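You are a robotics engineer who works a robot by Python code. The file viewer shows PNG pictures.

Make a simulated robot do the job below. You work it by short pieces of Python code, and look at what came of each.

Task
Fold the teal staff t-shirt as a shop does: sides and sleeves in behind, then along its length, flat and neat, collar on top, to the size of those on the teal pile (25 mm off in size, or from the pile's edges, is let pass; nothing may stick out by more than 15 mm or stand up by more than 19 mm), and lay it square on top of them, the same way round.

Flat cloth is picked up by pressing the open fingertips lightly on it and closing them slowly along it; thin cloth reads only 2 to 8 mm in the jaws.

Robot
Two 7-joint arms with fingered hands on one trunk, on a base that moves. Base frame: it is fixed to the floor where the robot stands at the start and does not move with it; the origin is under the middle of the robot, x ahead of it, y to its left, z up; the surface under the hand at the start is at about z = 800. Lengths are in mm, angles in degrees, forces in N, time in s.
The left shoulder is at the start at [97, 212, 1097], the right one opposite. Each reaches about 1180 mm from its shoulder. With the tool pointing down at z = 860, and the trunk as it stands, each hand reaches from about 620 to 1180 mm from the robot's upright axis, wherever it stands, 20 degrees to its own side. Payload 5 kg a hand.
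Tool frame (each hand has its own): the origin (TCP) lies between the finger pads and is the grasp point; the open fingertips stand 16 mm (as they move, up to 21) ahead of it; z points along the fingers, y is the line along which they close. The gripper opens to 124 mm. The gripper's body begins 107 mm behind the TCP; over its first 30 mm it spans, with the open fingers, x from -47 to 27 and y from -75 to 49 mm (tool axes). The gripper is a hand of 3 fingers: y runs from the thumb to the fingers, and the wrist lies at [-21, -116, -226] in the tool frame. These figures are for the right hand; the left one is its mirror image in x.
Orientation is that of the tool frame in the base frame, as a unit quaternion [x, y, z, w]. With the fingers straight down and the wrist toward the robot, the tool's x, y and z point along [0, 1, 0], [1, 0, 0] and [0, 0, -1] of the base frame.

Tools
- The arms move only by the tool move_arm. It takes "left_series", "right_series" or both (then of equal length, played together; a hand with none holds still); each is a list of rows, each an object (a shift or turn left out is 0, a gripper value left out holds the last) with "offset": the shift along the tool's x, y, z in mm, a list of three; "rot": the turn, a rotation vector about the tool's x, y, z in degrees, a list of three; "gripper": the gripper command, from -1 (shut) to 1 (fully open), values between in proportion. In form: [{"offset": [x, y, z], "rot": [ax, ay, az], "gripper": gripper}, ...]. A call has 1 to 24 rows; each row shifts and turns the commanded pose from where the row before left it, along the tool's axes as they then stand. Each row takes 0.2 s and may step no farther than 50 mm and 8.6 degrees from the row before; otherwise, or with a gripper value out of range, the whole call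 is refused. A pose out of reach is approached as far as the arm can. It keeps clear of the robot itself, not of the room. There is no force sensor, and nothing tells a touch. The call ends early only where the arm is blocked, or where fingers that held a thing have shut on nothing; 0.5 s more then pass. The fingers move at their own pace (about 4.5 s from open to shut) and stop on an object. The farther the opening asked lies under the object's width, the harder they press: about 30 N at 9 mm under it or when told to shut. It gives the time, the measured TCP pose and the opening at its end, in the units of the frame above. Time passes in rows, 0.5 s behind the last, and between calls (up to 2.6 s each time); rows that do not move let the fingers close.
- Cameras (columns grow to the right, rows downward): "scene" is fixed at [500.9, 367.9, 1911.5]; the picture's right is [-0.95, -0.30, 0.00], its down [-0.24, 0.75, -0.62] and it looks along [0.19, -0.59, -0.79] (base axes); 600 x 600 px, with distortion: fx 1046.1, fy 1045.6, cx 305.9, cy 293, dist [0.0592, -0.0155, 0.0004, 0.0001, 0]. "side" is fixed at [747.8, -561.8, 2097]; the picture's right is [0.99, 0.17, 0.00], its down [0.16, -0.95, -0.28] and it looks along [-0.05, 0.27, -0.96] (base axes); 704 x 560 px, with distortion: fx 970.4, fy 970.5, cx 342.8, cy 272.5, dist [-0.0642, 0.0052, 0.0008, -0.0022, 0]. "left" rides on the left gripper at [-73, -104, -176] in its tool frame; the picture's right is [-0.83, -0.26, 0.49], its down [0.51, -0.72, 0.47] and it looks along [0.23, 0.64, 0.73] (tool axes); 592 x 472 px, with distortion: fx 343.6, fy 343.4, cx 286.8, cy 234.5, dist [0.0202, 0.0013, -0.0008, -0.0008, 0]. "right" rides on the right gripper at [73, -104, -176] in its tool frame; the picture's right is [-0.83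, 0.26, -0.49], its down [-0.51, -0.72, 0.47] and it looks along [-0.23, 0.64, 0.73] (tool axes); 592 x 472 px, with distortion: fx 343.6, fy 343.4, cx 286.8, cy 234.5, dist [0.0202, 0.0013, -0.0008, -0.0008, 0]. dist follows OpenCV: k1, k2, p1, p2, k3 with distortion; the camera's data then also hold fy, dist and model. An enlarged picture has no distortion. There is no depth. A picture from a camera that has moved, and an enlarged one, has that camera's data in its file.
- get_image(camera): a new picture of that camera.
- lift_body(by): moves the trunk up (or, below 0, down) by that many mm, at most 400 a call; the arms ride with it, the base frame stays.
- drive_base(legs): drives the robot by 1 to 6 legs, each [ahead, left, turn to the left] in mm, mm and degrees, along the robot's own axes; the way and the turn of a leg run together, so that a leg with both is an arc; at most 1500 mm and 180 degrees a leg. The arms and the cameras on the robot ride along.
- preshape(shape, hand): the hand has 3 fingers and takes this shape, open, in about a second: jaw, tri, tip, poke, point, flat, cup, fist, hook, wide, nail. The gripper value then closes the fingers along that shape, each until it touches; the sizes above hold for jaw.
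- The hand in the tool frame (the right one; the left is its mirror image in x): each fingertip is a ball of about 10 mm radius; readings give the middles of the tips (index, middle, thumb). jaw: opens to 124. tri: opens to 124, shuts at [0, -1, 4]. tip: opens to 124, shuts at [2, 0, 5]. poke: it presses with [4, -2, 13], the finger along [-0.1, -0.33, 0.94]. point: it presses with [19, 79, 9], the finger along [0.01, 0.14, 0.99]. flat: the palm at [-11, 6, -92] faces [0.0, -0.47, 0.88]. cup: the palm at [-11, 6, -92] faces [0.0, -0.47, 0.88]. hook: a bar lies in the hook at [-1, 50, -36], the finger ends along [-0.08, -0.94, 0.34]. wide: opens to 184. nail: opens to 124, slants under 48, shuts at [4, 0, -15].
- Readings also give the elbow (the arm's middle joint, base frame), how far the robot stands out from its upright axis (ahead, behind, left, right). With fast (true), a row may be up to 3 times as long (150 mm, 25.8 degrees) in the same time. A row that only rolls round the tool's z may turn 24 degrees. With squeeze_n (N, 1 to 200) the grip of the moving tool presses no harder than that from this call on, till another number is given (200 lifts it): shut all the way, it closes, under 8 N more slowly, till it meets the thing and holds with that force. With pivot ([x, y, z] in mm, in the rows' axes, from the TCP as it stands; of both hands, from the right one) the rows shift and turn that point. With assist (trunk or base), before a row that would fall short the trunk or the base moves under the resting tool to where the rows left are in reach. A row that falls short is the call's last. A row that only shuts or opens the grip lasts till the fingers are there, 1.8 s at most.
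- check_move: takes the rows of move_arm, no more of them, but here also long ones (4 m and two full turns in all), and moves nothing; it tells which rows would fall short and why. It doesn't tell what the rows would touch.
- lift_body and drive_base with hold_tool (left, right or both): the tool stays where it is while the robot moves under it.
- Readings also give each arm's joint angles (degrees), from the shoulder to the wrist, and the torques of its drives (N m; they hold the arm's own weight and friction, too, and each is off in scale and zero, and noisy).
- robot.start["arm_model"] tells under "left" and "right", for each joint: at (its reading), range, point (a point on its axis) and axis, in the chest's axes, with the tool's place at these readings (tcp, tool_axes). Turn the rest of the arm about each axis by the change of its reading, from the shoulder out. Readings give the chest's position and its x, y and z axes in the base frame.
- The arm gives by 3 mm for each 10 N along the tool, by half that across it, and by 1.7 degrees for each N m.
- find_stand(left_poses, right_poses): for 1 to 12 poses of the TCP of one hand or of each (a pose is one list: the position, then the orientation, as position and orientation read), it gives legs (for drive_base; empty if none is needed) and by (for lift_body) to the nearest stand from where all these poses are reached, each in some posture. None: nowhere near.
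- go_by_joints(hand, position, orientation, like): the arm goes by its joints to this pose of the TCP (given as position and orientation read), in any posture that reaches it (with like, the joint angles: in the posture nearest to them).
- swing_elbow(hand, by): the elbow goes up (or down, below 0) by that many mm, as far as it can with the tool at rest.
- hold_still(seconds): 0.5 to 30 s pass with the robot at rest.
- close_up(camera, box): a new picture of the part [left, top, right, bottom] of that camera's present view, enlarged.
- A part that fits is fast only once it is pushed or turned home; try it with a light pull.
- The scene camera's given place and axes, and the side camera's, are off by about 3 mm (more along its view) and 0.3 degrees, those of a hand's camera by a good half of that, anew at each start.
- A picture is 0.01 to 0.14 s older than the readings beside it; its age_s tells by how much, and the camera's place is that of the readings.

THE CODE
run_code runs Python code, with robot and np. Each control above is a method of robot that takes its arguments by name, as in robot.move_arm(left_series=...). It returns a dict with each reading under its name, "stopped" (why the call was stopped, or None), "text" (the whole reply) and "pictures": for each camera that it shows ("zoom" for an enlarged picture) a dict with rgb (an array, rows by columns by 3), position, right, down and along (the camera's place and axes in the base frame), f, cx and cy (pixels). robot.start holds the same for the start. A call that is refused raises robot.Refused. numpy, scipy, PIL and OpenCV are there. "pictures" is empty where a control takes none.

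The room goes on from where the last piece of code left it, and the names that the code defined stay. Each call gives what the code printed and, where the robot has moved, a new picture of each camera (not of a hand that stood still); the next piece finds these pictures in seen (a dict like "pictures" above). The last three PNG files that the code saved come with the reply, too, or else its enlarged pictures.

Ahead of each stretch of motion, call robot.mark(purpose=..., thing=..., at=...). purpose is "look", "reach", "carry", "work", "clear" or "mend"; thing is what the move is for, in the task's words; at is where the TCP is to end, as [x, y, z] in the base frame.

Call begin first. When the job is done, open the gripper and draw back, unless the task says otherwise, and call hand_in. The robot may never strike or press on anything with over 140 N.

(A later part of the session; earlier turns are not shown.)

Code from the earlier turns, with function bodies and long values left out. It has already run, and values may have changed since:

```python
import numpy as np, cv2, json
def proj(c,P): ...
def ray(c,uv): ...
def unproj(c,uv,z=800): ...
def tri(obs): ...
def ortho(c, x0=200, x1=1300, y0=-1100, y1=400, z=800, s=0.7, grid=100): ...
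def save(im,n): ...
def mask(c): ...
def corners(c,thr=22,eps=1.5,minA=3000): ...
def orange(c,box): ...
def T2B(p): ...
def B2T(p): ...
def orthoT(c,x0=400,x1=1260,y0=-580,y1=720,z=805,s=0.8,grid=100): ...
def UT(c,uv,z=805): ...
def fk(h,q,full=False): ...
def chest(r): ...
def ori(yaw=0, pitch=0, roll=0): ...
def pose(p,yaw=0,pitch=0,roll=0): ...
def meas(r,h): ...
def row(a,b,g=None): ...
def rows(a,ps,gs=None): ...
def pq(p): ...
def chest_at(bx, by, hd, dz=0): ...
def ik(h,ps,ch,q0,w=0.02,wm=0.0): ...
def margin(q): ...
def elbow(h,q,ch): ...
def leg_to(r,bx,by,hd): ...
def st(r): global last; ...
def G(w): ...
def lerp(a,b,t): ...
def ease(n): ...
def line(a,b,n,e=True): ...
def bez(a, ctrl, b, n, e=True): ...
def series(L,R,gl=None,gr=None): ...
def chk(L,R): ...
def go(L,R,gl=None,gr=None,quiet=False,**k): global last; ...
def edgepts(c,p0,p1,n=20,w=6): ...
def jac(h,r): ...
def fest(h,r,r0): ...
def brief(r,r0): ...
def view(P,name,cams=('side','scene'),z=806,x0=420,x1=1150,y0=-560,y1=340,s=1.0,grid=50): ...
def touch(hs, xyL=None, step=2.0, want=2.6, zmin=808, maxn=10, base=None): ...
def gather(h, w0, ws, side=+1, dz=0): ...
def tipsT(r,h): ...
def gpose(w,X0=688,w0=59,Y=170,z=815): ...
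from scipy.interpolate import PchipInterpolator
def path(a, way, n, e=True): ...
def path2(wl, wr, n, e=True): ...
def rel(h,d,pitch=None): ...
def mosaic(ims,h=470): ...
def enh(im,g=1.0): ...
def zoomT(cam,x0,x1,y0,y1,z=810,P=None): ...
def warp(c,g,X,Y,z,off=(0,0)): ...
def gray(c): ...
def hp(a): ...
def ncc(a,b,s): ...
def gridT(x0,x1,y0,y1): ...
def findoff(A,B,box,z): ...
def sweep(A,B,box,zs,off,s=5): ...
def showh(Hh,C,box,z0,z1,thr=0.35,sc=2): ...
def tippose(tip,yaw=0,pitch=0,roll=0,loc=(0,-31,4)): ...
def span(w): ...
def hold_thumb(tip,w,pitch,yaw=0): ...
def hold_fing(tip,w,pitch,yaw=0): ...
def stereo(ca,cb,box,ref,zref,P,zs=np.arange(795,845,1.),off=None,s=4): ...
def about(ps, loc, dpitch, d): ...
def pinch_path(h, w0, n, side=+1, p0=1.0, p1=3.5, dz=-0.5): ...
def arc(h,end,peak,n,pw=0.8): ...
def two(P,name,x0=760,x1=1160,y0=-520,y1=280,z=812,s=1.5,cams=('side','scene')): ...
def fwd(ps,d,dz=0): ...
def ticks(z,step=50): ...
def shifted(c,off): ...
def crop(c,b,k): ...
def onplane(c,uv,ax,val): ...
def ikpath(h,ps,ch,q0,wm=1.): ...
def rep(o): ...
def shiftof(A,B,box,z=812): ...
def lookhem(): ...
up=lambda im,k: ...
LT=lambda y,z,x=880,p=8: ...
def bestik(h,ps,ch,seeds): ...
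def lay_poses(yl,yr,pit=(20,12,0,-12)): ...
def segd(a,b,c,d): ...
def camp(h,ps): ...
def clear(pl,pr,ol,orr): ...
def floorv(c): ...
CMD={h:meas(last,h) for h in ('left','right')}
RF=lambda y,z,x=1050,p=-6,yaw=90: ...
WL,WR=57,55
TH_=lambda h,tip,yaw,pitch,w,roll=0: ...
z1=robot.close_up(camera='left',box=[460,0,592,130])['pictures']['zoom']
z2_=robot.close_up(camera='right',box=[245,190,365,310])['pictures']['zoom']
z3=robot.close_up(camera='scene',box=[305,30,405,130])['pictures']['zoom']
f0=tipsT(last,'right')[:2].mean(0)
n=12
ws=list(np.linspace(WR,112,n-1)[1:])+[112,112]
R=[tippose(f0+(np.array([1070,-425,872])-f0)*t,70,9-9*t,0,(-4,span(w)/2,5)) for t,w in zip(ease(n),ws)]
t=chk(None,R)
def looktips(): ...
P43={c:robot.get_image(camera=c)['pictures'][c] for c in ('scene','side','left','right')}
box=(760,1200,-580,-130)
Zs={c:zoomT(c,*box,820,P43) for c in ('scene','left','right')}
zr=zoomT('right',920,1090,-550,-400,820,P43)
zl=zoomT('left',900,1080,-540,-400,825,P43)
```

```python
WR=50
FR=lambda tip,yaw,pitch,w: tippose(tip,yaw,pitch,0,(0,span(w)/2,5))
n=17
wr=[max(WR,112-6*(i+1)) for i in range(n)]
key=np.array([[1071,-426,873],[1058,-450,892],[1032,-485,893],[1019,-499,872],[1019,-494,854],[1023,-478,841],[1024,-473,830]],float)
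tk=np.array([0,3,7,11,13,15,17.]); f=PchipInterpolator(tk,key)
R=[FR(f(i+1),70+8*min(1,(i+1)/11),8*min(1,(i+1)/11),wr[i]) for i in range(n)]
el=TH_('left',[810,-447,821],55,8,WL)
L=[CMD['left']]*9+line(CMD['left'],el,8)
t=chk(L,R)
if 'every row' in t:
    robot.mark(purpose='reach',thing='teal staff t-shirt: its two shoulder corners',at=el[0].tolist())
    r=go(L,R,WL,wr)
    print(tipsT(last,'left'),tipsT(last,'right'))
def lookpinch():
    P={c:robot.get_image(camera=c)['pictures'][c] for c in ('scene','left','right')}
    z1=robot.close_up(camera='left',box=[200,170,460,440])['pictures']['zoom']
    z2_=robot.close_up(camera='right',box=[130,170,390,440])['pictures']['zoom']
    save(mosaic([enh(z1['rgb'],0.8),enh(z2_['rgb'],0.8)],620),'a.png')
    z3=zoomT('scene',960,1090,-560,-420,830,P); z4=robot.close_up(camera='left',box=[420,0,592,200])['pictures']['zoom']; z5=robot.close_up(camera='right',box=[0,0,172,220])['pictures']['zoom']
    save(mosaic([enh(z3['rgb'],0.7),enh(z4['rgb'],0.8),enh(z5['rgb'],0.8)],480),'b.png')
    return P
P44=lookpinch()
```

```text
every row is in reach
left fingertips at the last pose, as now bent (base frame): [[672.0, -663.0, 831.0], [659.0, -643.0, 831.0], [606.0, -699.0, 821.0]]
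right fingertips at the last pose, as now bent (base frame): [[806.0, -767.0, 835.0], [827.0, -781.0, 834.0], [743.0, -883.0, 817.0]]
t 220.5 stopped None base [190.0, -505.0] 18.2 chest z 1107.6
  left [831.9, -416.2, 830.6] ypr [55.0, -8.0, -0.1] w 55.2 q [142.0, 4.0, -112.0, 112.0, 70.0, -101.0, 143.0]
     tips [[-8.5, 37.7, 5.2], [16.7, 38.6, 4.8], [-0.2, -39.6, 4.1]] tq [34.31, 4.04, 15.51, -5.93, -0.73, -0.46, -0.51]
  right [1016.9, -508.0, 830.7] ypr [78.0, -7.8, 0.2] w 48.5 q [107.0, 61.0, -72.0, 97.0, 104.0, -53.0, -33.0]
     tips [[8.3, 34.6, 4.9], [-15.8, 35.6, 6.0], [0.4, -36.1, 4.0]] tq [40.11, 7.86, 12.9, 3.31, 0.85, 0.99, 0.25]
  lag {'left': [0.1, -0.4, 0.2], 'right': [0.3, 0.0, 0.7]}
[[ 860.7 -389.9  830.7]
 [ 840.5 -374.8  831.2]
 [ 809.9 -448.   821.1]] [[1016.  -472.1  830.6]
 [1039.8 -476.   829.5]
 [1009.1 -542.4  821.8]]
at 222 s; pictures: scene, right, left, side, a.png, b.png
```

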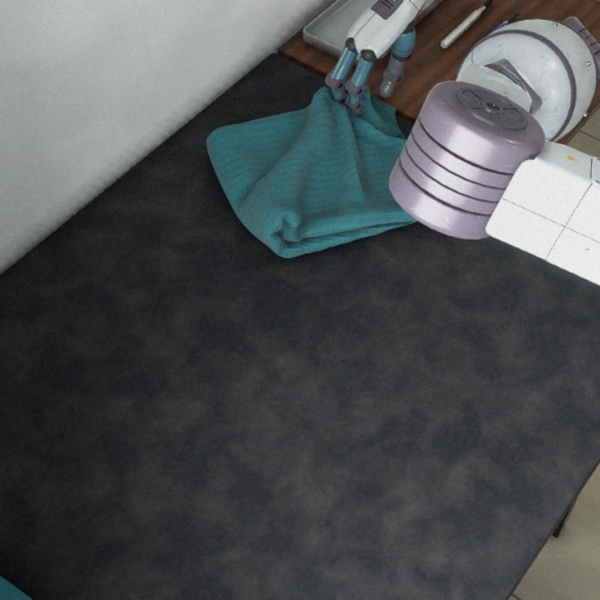

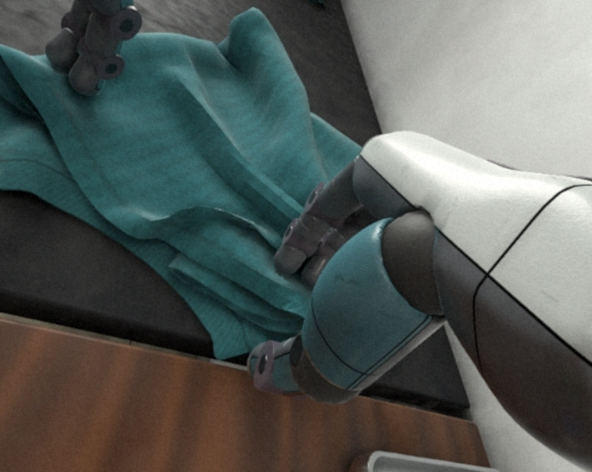

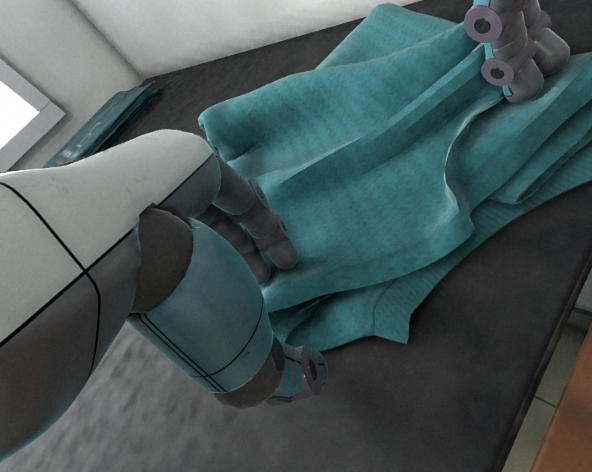

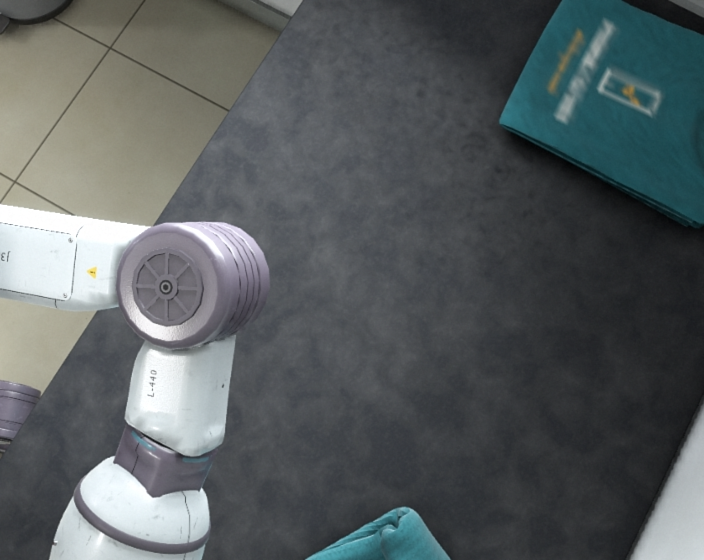

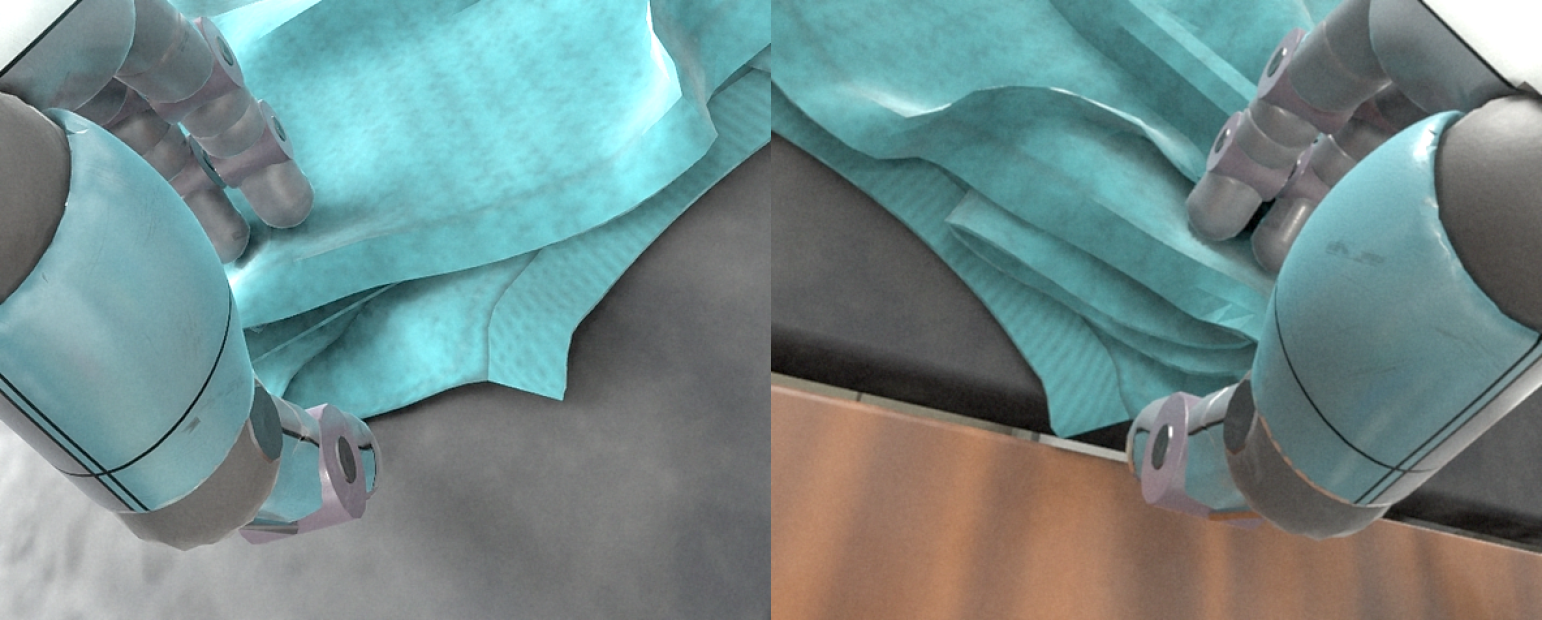

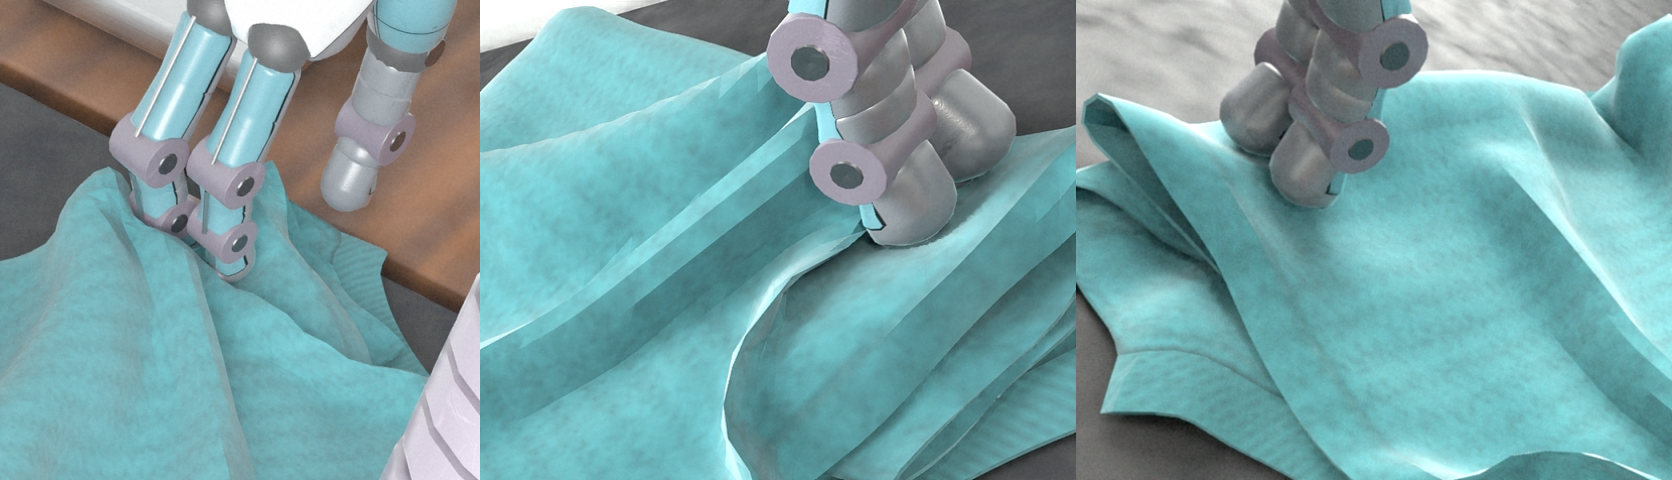

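```python
r0=last
base={h:meas(last,h)[0][2]-CMD[h][0][2] for h in CMD}
go([rel('left',[0,0,-4])],[rel('right',[0,0,-6])],quiet=True)
print({h:(round(CMD[h][0][2],1),round(meas(last,h)[0][2],1),np.round(fest(h,last,r0),1)) for h in CMD})
touch(['left','right'],step=2.0,want=2.0,zmin=816,maxn=5,base=base)
print(tipsT(last,'left'),tipsT(last,'right'),last['left_fingertips'],last['right_fingertips'])
P45=lookpinch()
```

```text
{'left': (np.float64(826.4), np.float64(826.7), array([ 3.3,  2.3, -4. ])), 'right': (np.float64(824.0), np.float64(824.4), array([ 0.5,  1.4, -1.1]))}
{'left': (np.float64(824.4), np.float64(825.1), np.float64(2.1)), 'right': (np.float64(822.0), np.float64(822.8), np.float64(1.5))}
{'left': (np.float64(822.4), np.float64(823.7), np.float64(3.3)), 'right': (np.float64(820.0), np.float64(821.8), np.float64(2.4))}
{'left': (np.float64(821.2), np.float64(823.3), np.float64(4.5)), 'right': (np.float64(818.8), np.float64(821.5), np.float64(5.6))}
[[ 859.1 -389.1  823.9]
 [ 840.3 -374.6  822.9]
 [ 808.1 -447.9  814.7]] [[1015.5 -473.6  821.1]
 [1038.7 -476.3  820.4]
 [1008.  -542.7  812.6]] [[-7.8, 38.2, 4.7], [15.9, 39.2, 5.8], [0.3, -39.7, 3.2]] [[7.4, 33.6, 5.0], [-15.8, 35.6, 6.0], [0.4, -36.1, 4.0]]
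at 230 s; pictures: scene, right, left, side, a.png, b.png
```

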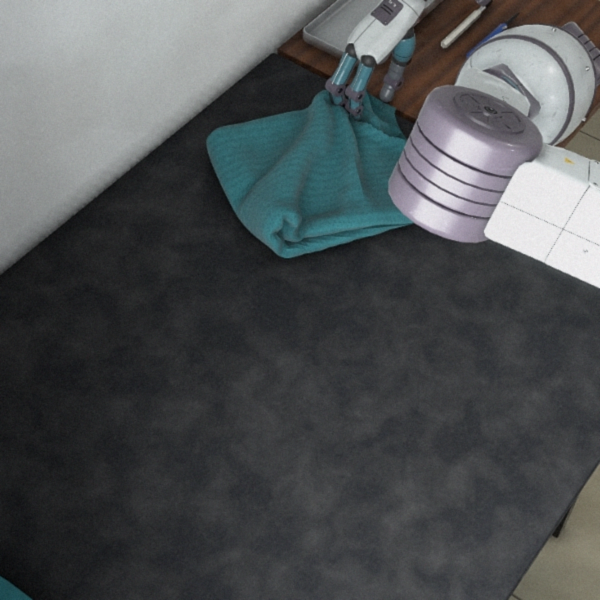

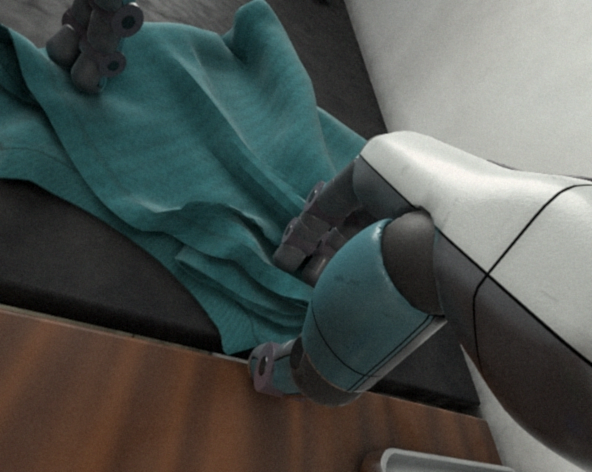

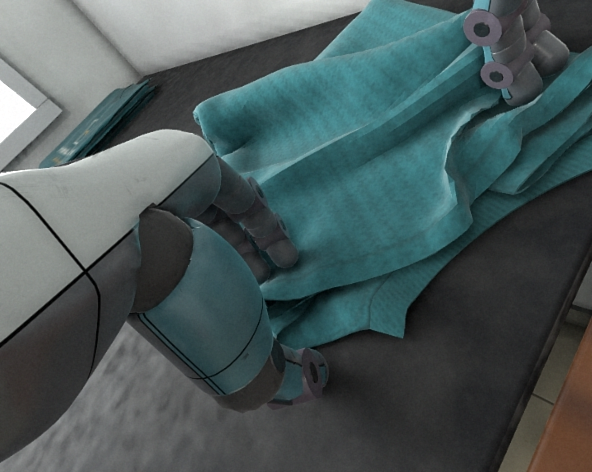

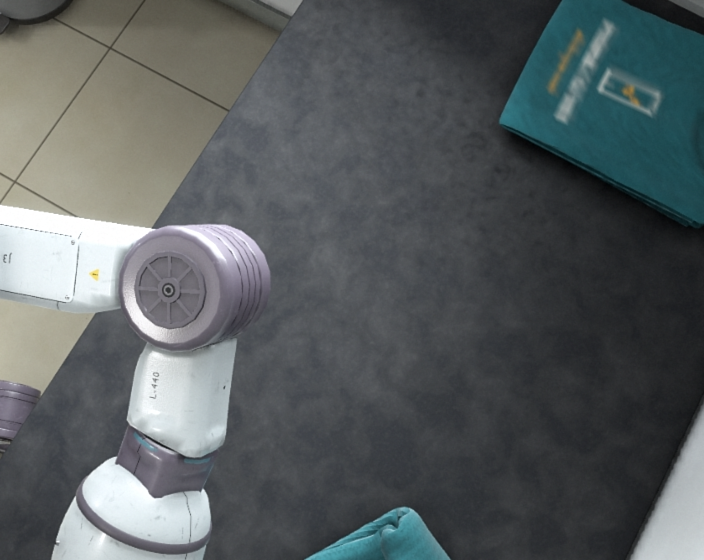

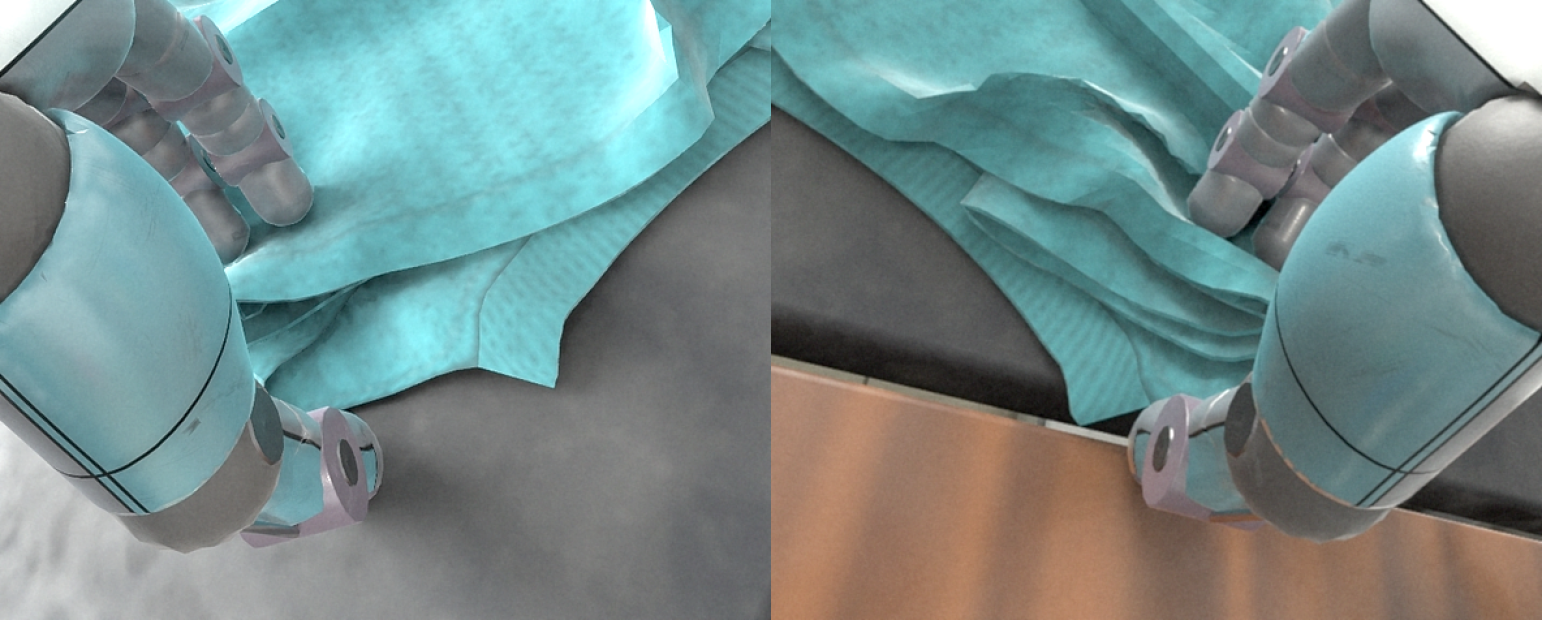

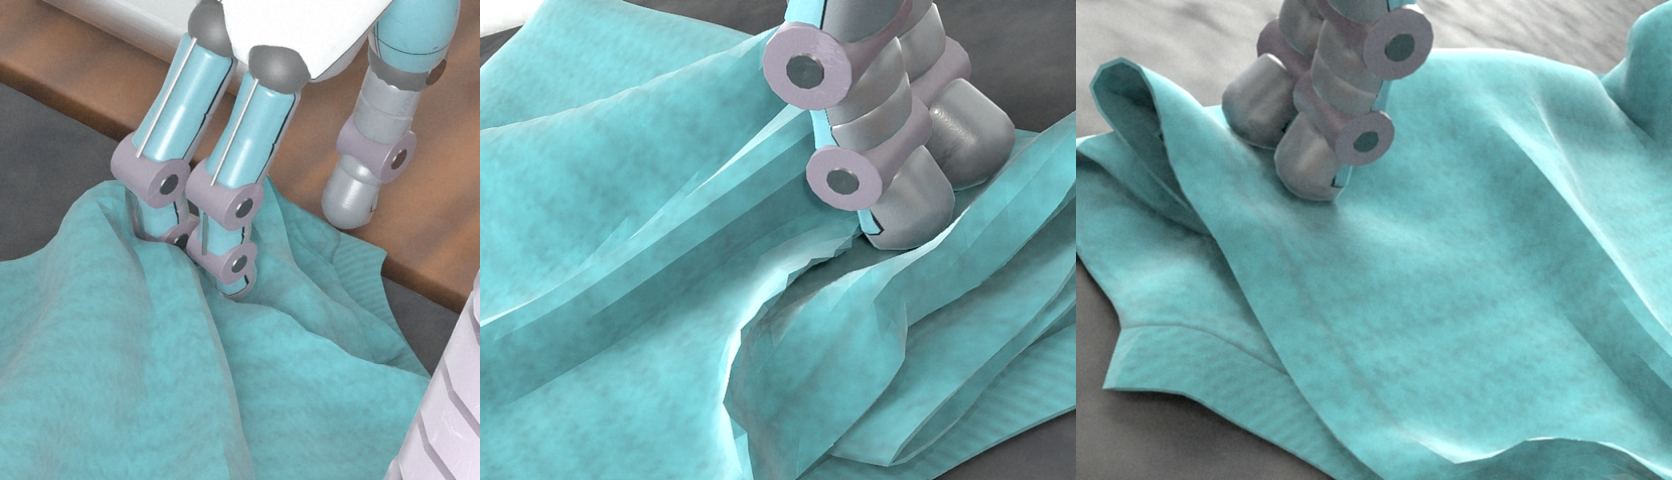

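```python
def scoop(h,w0,yaw,D,n,wend=11):
    p,R=CMD[h]; tip=B2T(p+R@np.array([0,span(w0)/2,5]))
    ws=list(np.linspace(w0,0,n+1)[1:])+[0,0]
    return [FR(tip,yaw,np.degrees(np.arcsin((D+1)/span(max(w,wend)))),max(w,wend)) for w in ws],ws
L,wl=scoop('left',WL,55,10.0,13); R,wr=scoop('right',WR,78,10.8,13)
t=chk(L,R)
if 'every row' in t:
    robot.mark(purpose='work',thing='teal staff t-shirt: pinch its shoulder corners',at=L[-1][0].tolist())
    r=go(L,R,wl,wr)
    print(tipsT(last,'left'),tipsT(last,'right'))
P46=lookpinch()
```

```text
every row is in reach
left fingertips at the last pose, as now bent (base frame): [[690.0, -650.0, 829.0], [677.0, -631.0, 830.0], [625.0, -685.0, 803.0]]
right fingertips at the last pose, as now bent (base frame): [[800.0, -779.0, 826.0], [820.0, -791.0, 826.0], [771.0, -839.0, 802.0]]
t 235.4 stopped None base [190.0, -505.0] 18.2 chest z 1107.9
  left [844.1, -398.8, 821.3] ypr [54.8, -20.4, 0.2] w 6.9 q [143.0, -0.0, -118.0, 111.0, 65.0, -106.0, 147.0]
     tips [[-6.0, 13.8, 5.8], [16.5, 12.0, 3.6], [0.4, -5.3, 0.7]] tq [33.92, 4.48, 15.29, -5.01, -0.01, -0.54, -0.69]
  right [1018.1, -504.8, 824.9] ypr [77.9, -19.3, -0.0] w 0.0 q [100.0, 64.0, -67.0, 97.0, 114.0, -44.0, -44.0]
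     tips [[9.4, -7.4, -0.6], [-14.9, -2.8, -0.4], [-0.6, -25.4, 6.9]] tq [34.33, -15.35, 10.08, 11.23, 3.24, 5.33, 0.44]
  lag {'left': [-0.7, -1.4, 0.4], 'right': [-2.4, -15.4, 7.4]}
[[ 857.6 -390.   820.7]
 [ 837.8 -379.   822.2]
 [ 841.1 -402.4  818.8]] [[1007.4 -509.8  823. ]
 [1032.1 -510.6  824.4]
 [1014.2 -526.1  810. ]]
at 235 s; pictures: scene, right, left, side, a.png, b.png
```

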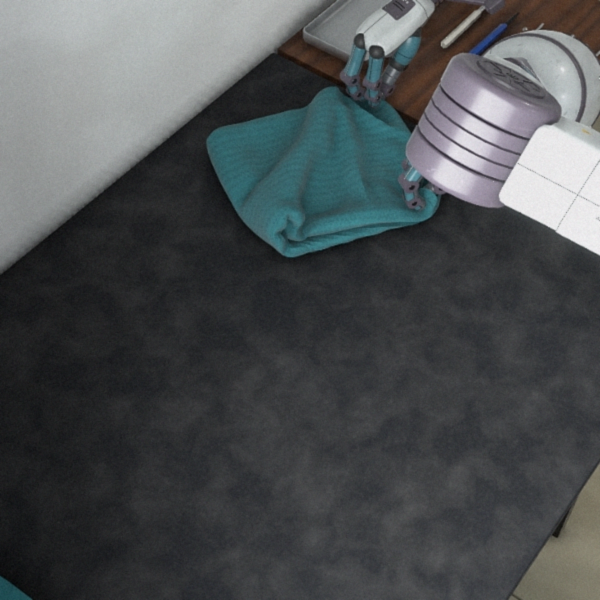

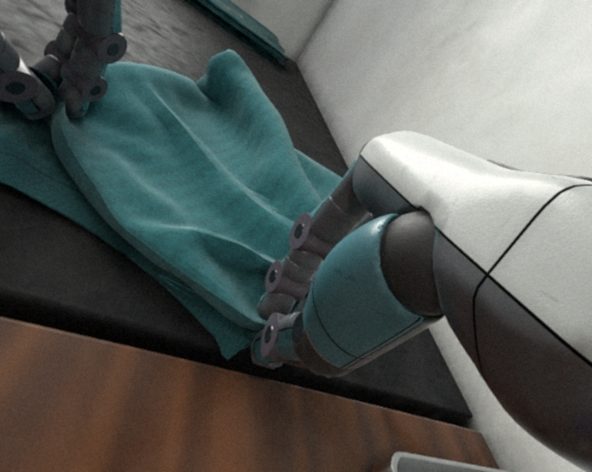

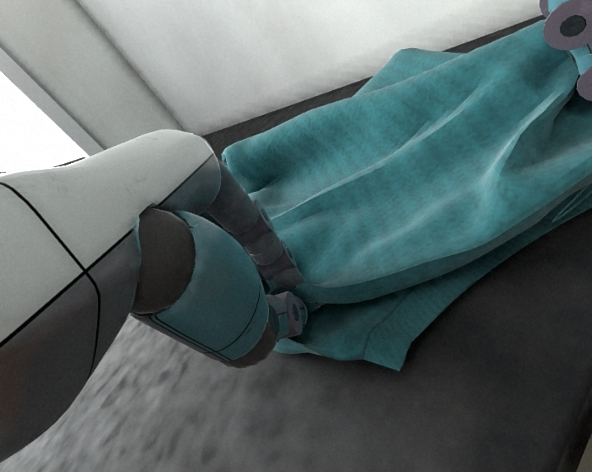

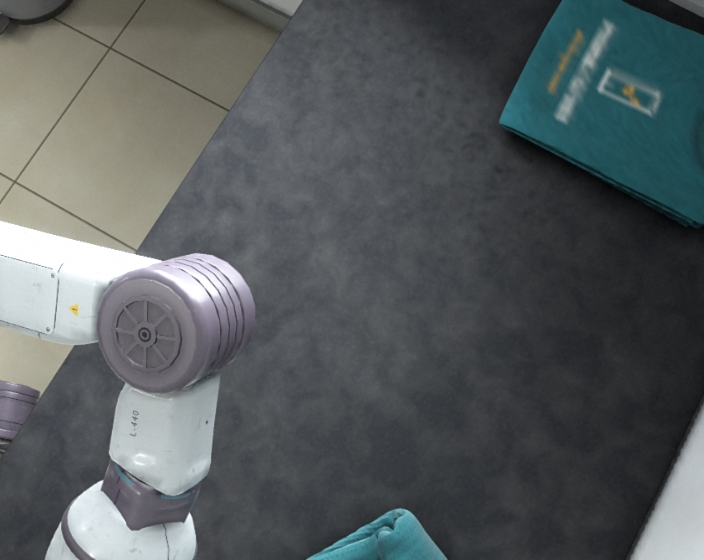

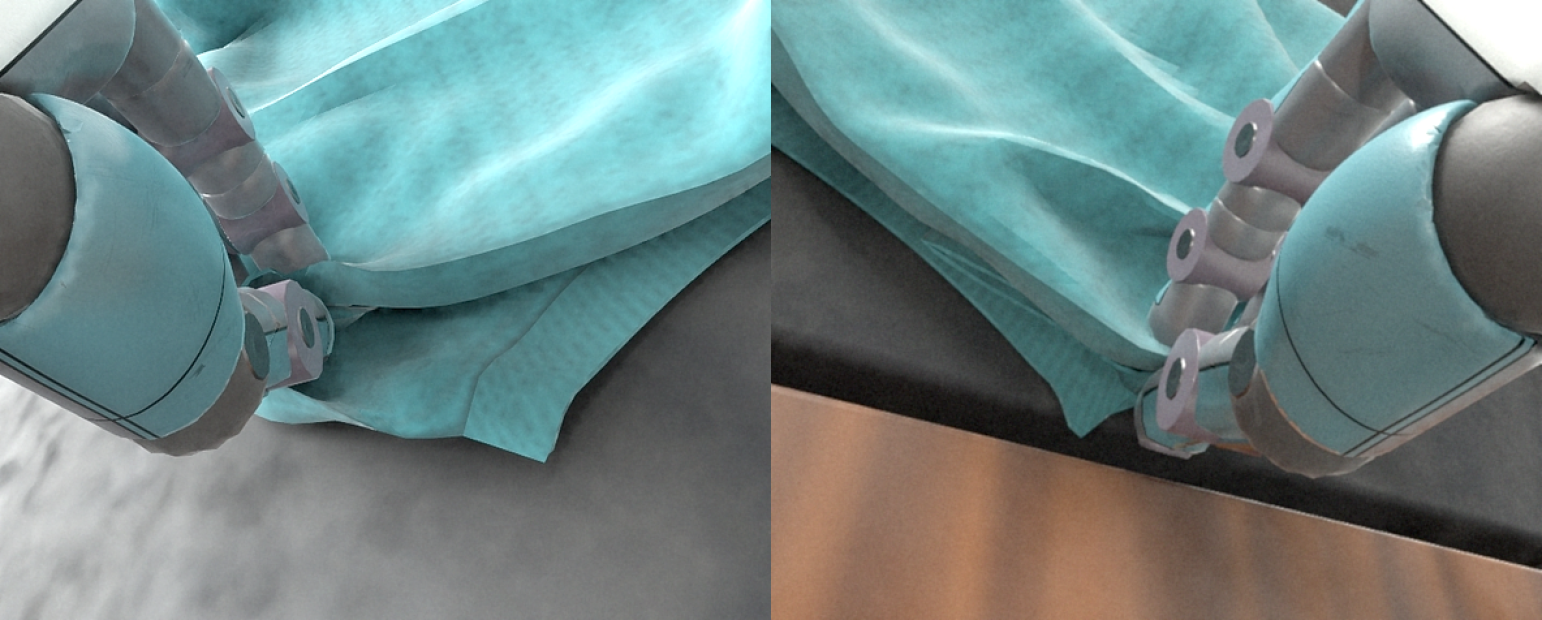

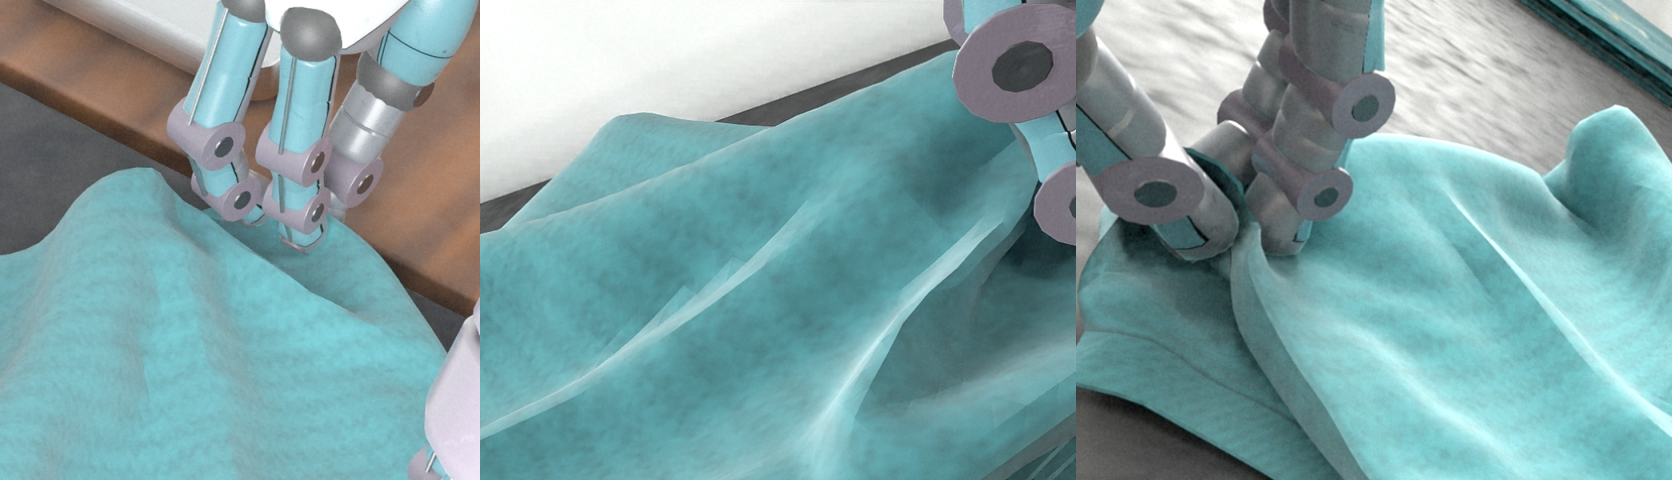

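```python
print(np.round(fest('right',last,r0),1))
pm,Rm=meas(last,'right'); Rc=CMD['right'][1]
R=[(pm+T2B([0,-3,1]),Rc),(pm+T2B([0,-5,6]),Rc),(pm+T2B([0,-3,14]),Rc),(pm+T2B([1,1,24]),Rc),(pm+T2B([2,4,32]),Rc)]
L=[rel('left',[0,0,d]) for d in (2,7,15,25,33)]
robot.mark(purpose='mend',thing='teal staff t-shirt: free the thumb and try the hold',at=R[-1][0].tolist())
r=go(L,R,0,0)
print(tipsT(last,'left'),tipsT(last,'right'))
P47=lookpinch()
```

```text
[ -8.2 -37.1  11.4]
t 237.7 stopped None base [190.0, -505.0] 18.2 chest z 1107.0
  left [844.4, -398.0, 854.3] ypr [55.0, -20.0, 0.2] w 6.2 q [146.0, 1.0, -116.0, 112.0, 67.0, -107.0, 145.0]
     tips [[-7.2, 14.2, 4.7], [16.5, 11.2, 1.9], [-1.9, -5.2, 0.9]] tq [34.05, 4.13, 16.37, -7.21, -0.35, -0.9, -0.33]
  right [1020.0, -501.1, 857.3] ypr [78.1, -21.6, -0.0] w 0.0 q [101.0, 64.0, -66.0, 98.0, 116.0, -44.0, -44.0]
     tips [[8.3, -0.1, 2.4], [-16.1, 2.2, 2.5], [-1.6, -15.1, 4.7]] tq [37.89, 12.55, 12.69, 4.01, 1.25, 1.05, 0.53]
  lag {'left': [-0.4, -0.7, 0.4], 'right': [-0.2, -0.3, 0.4]}
[[ 858.8 -389.9  854.7]
 [ 837.2 -379.4  856.4]
 [ 843.3 -402.9  851.7]] [[1012.  -498.6  855. ]
 [1036.3 -501.6  855.8]
 [1019.  -513.5  847.4]]
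at 238 s; pictures: scene, right, left, side, a.png, b.png
```

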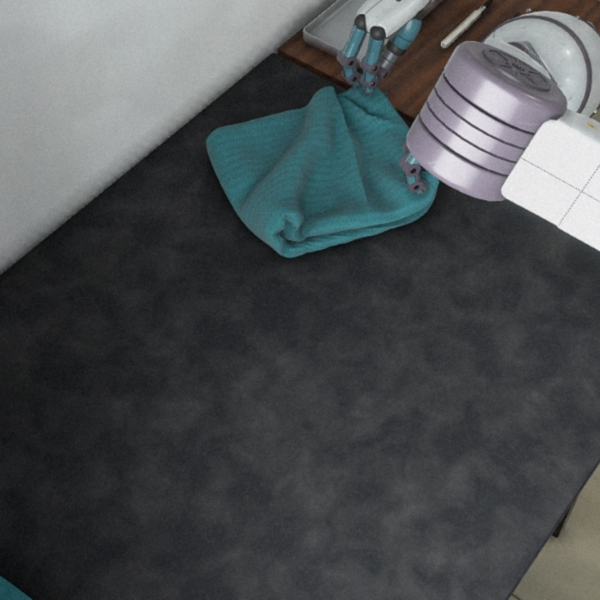

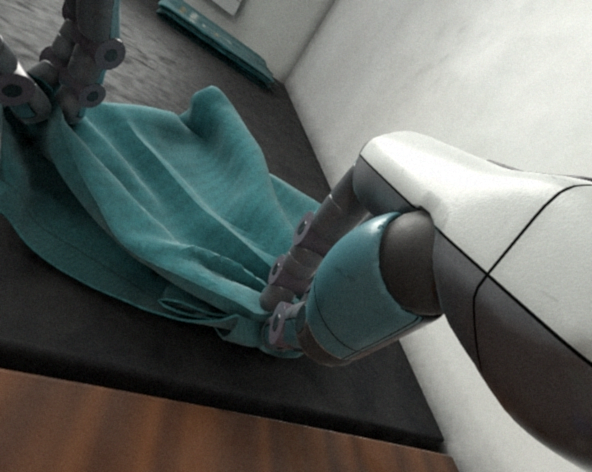

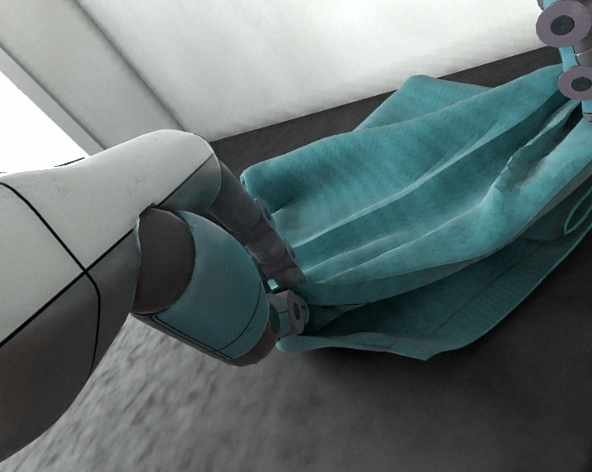

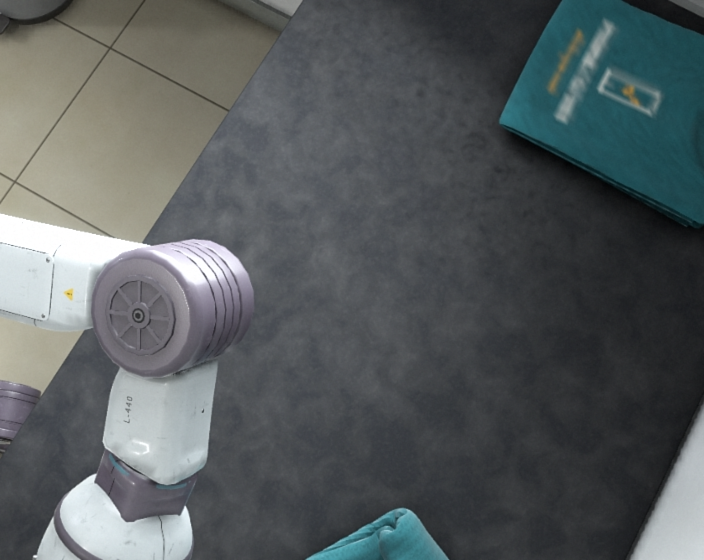

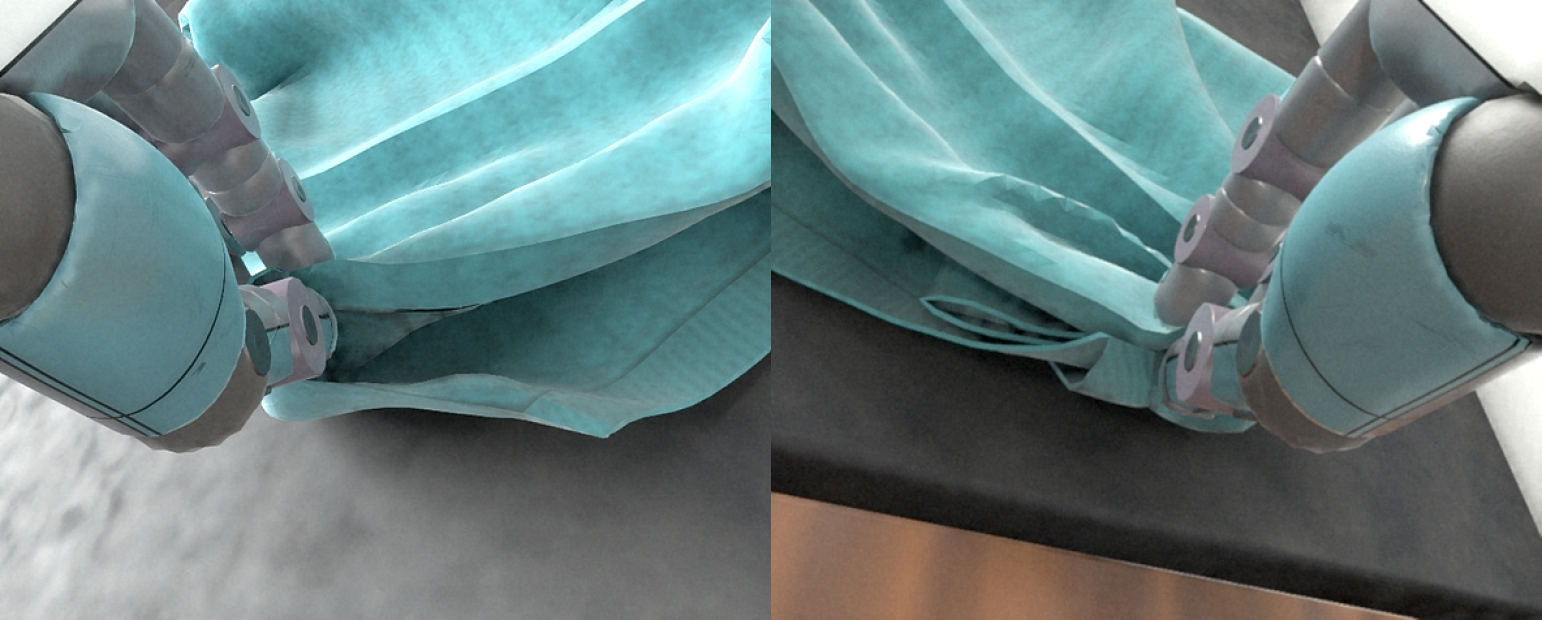

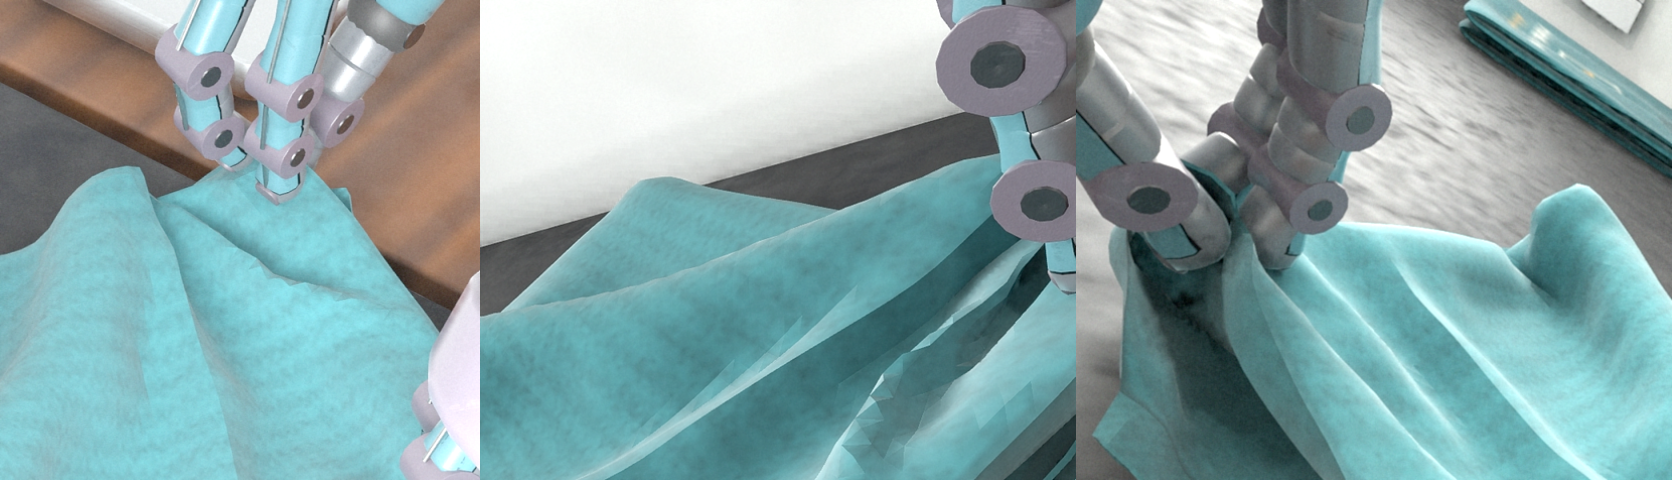

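```python
def pair(mid,z,nrm,d,bl,br,pl,pr,rr=0,rl=0,dzr=0):
    # mid: middle between the TCPs; nrm: yaw of the normal of the held edge; d: distance of the TCPs
    u=np.array([-np.sin(np.radians(nrm)),np.cos(np.radians(nrm))]); m=np.array(mid,float)
    return pose([*(m+u*d/2),z],nrm+bl,pl,rl),pose([*(m-u*d/2),z+dzr],nrm+br,pr,rr)
pl_,pr_=B2T(CMD['left'][0]),B2T(CMD['right'][0]); d0=np.linalg.norm((pl_-pr_)[:2]); print(d0,(pl_+pr_)/2,np.degrees(np.arctan2(*(pl_-pr_)[1::-1]))-90)
K=[pair((940,-430),920,59,206,-4,16,17,20),pair((958,-375),1030,56,208,-2,12,15,20),pair((975,-300),1130,50,210,2,10,17,20),pair((980,-270),1175,46,210,4,10,20,20)]
L,R=path2([k[0] for k in K],[k[1] for k in K],20)
t=chk(L,R)
```

```text
203.59388195847038 [ 932.45246822 -449.06047295  855.3802699 ] 59.45752220789444
every row is in reach
left fingertips at the last pose, as now bent (base frame): [[797.0, -497.0, 1175.0], [782.0, -479.0, 1177.0], [777.0, -501.0, 1173.0]]
right fingertips at the last pose, as now bent (base frame): [[868.0, -679.0, 1173.0], [883.0, -698.0, 1174.0], [863.0, -695.0, 1166.0]]
at 238 s; pictures: scene, side
```

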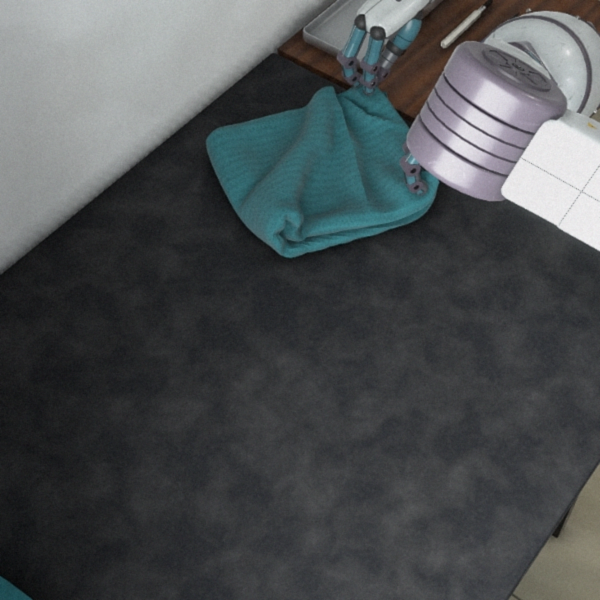

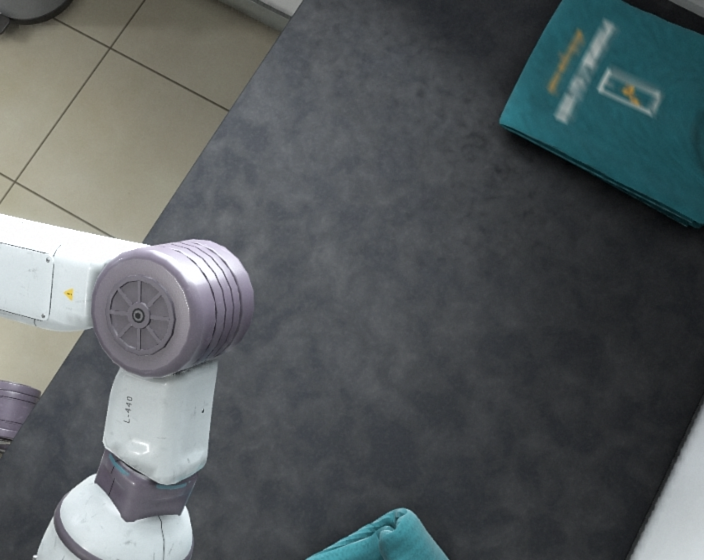

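```python
robot.mark(purpose='carry',thing='teal staff t-shirt: lift it by the shoulders',at=L[-1][0].tolist())
r=go(L,R,0,0)
P48={c:robot.get_image(camera=c)['pictures'][c] for c in ('scene','side','left','right')}
save(mosaic([enh(P48['left']['rgb'],0.8),enh(P48['right']['rgb'],0.8)],560),'a.png')
```

```text
t 243.0 stopped None base [190.0, -505.0] 18.2 chest z 1107.3
  left [904.4, -197.5, 1174.7] ypr [50.0, -20.1, 0.1] w 6.2 q [163.0, 28.0, -104.0, 106.0, 67.0, -101.0, 102.0]
     tips [[-7.2, 14.2, 4.7], [16.5, 11.2, 1.9], [-1.9, -5.2, 0.9]] tq [34.74, 0.42, 17.72, -11.31, -1.24, 0.14, -0.2]
  right [1055.0, -342.0, 1176.1] ypr [56.0, -20.0, -0.1] w 0.0 q [134.0, 45.0, -71.0, 92.0, 86.0, -59.0, 12.0]
     tips [[8.3, -0.1, 2.4], [-16.6, 2.0, 2.7], [-1.6, -15.1, 4.7]] tq [48.2, -3.97, 12.21, -2.3, -0.6, 1.2, 0.3]
  lag {'left': [-0.0, -0.5, -0.3], 'right': [-0.6, 1.0, 1.1]}
at 243 s; pictures: scene, right, left, side, a.png
```

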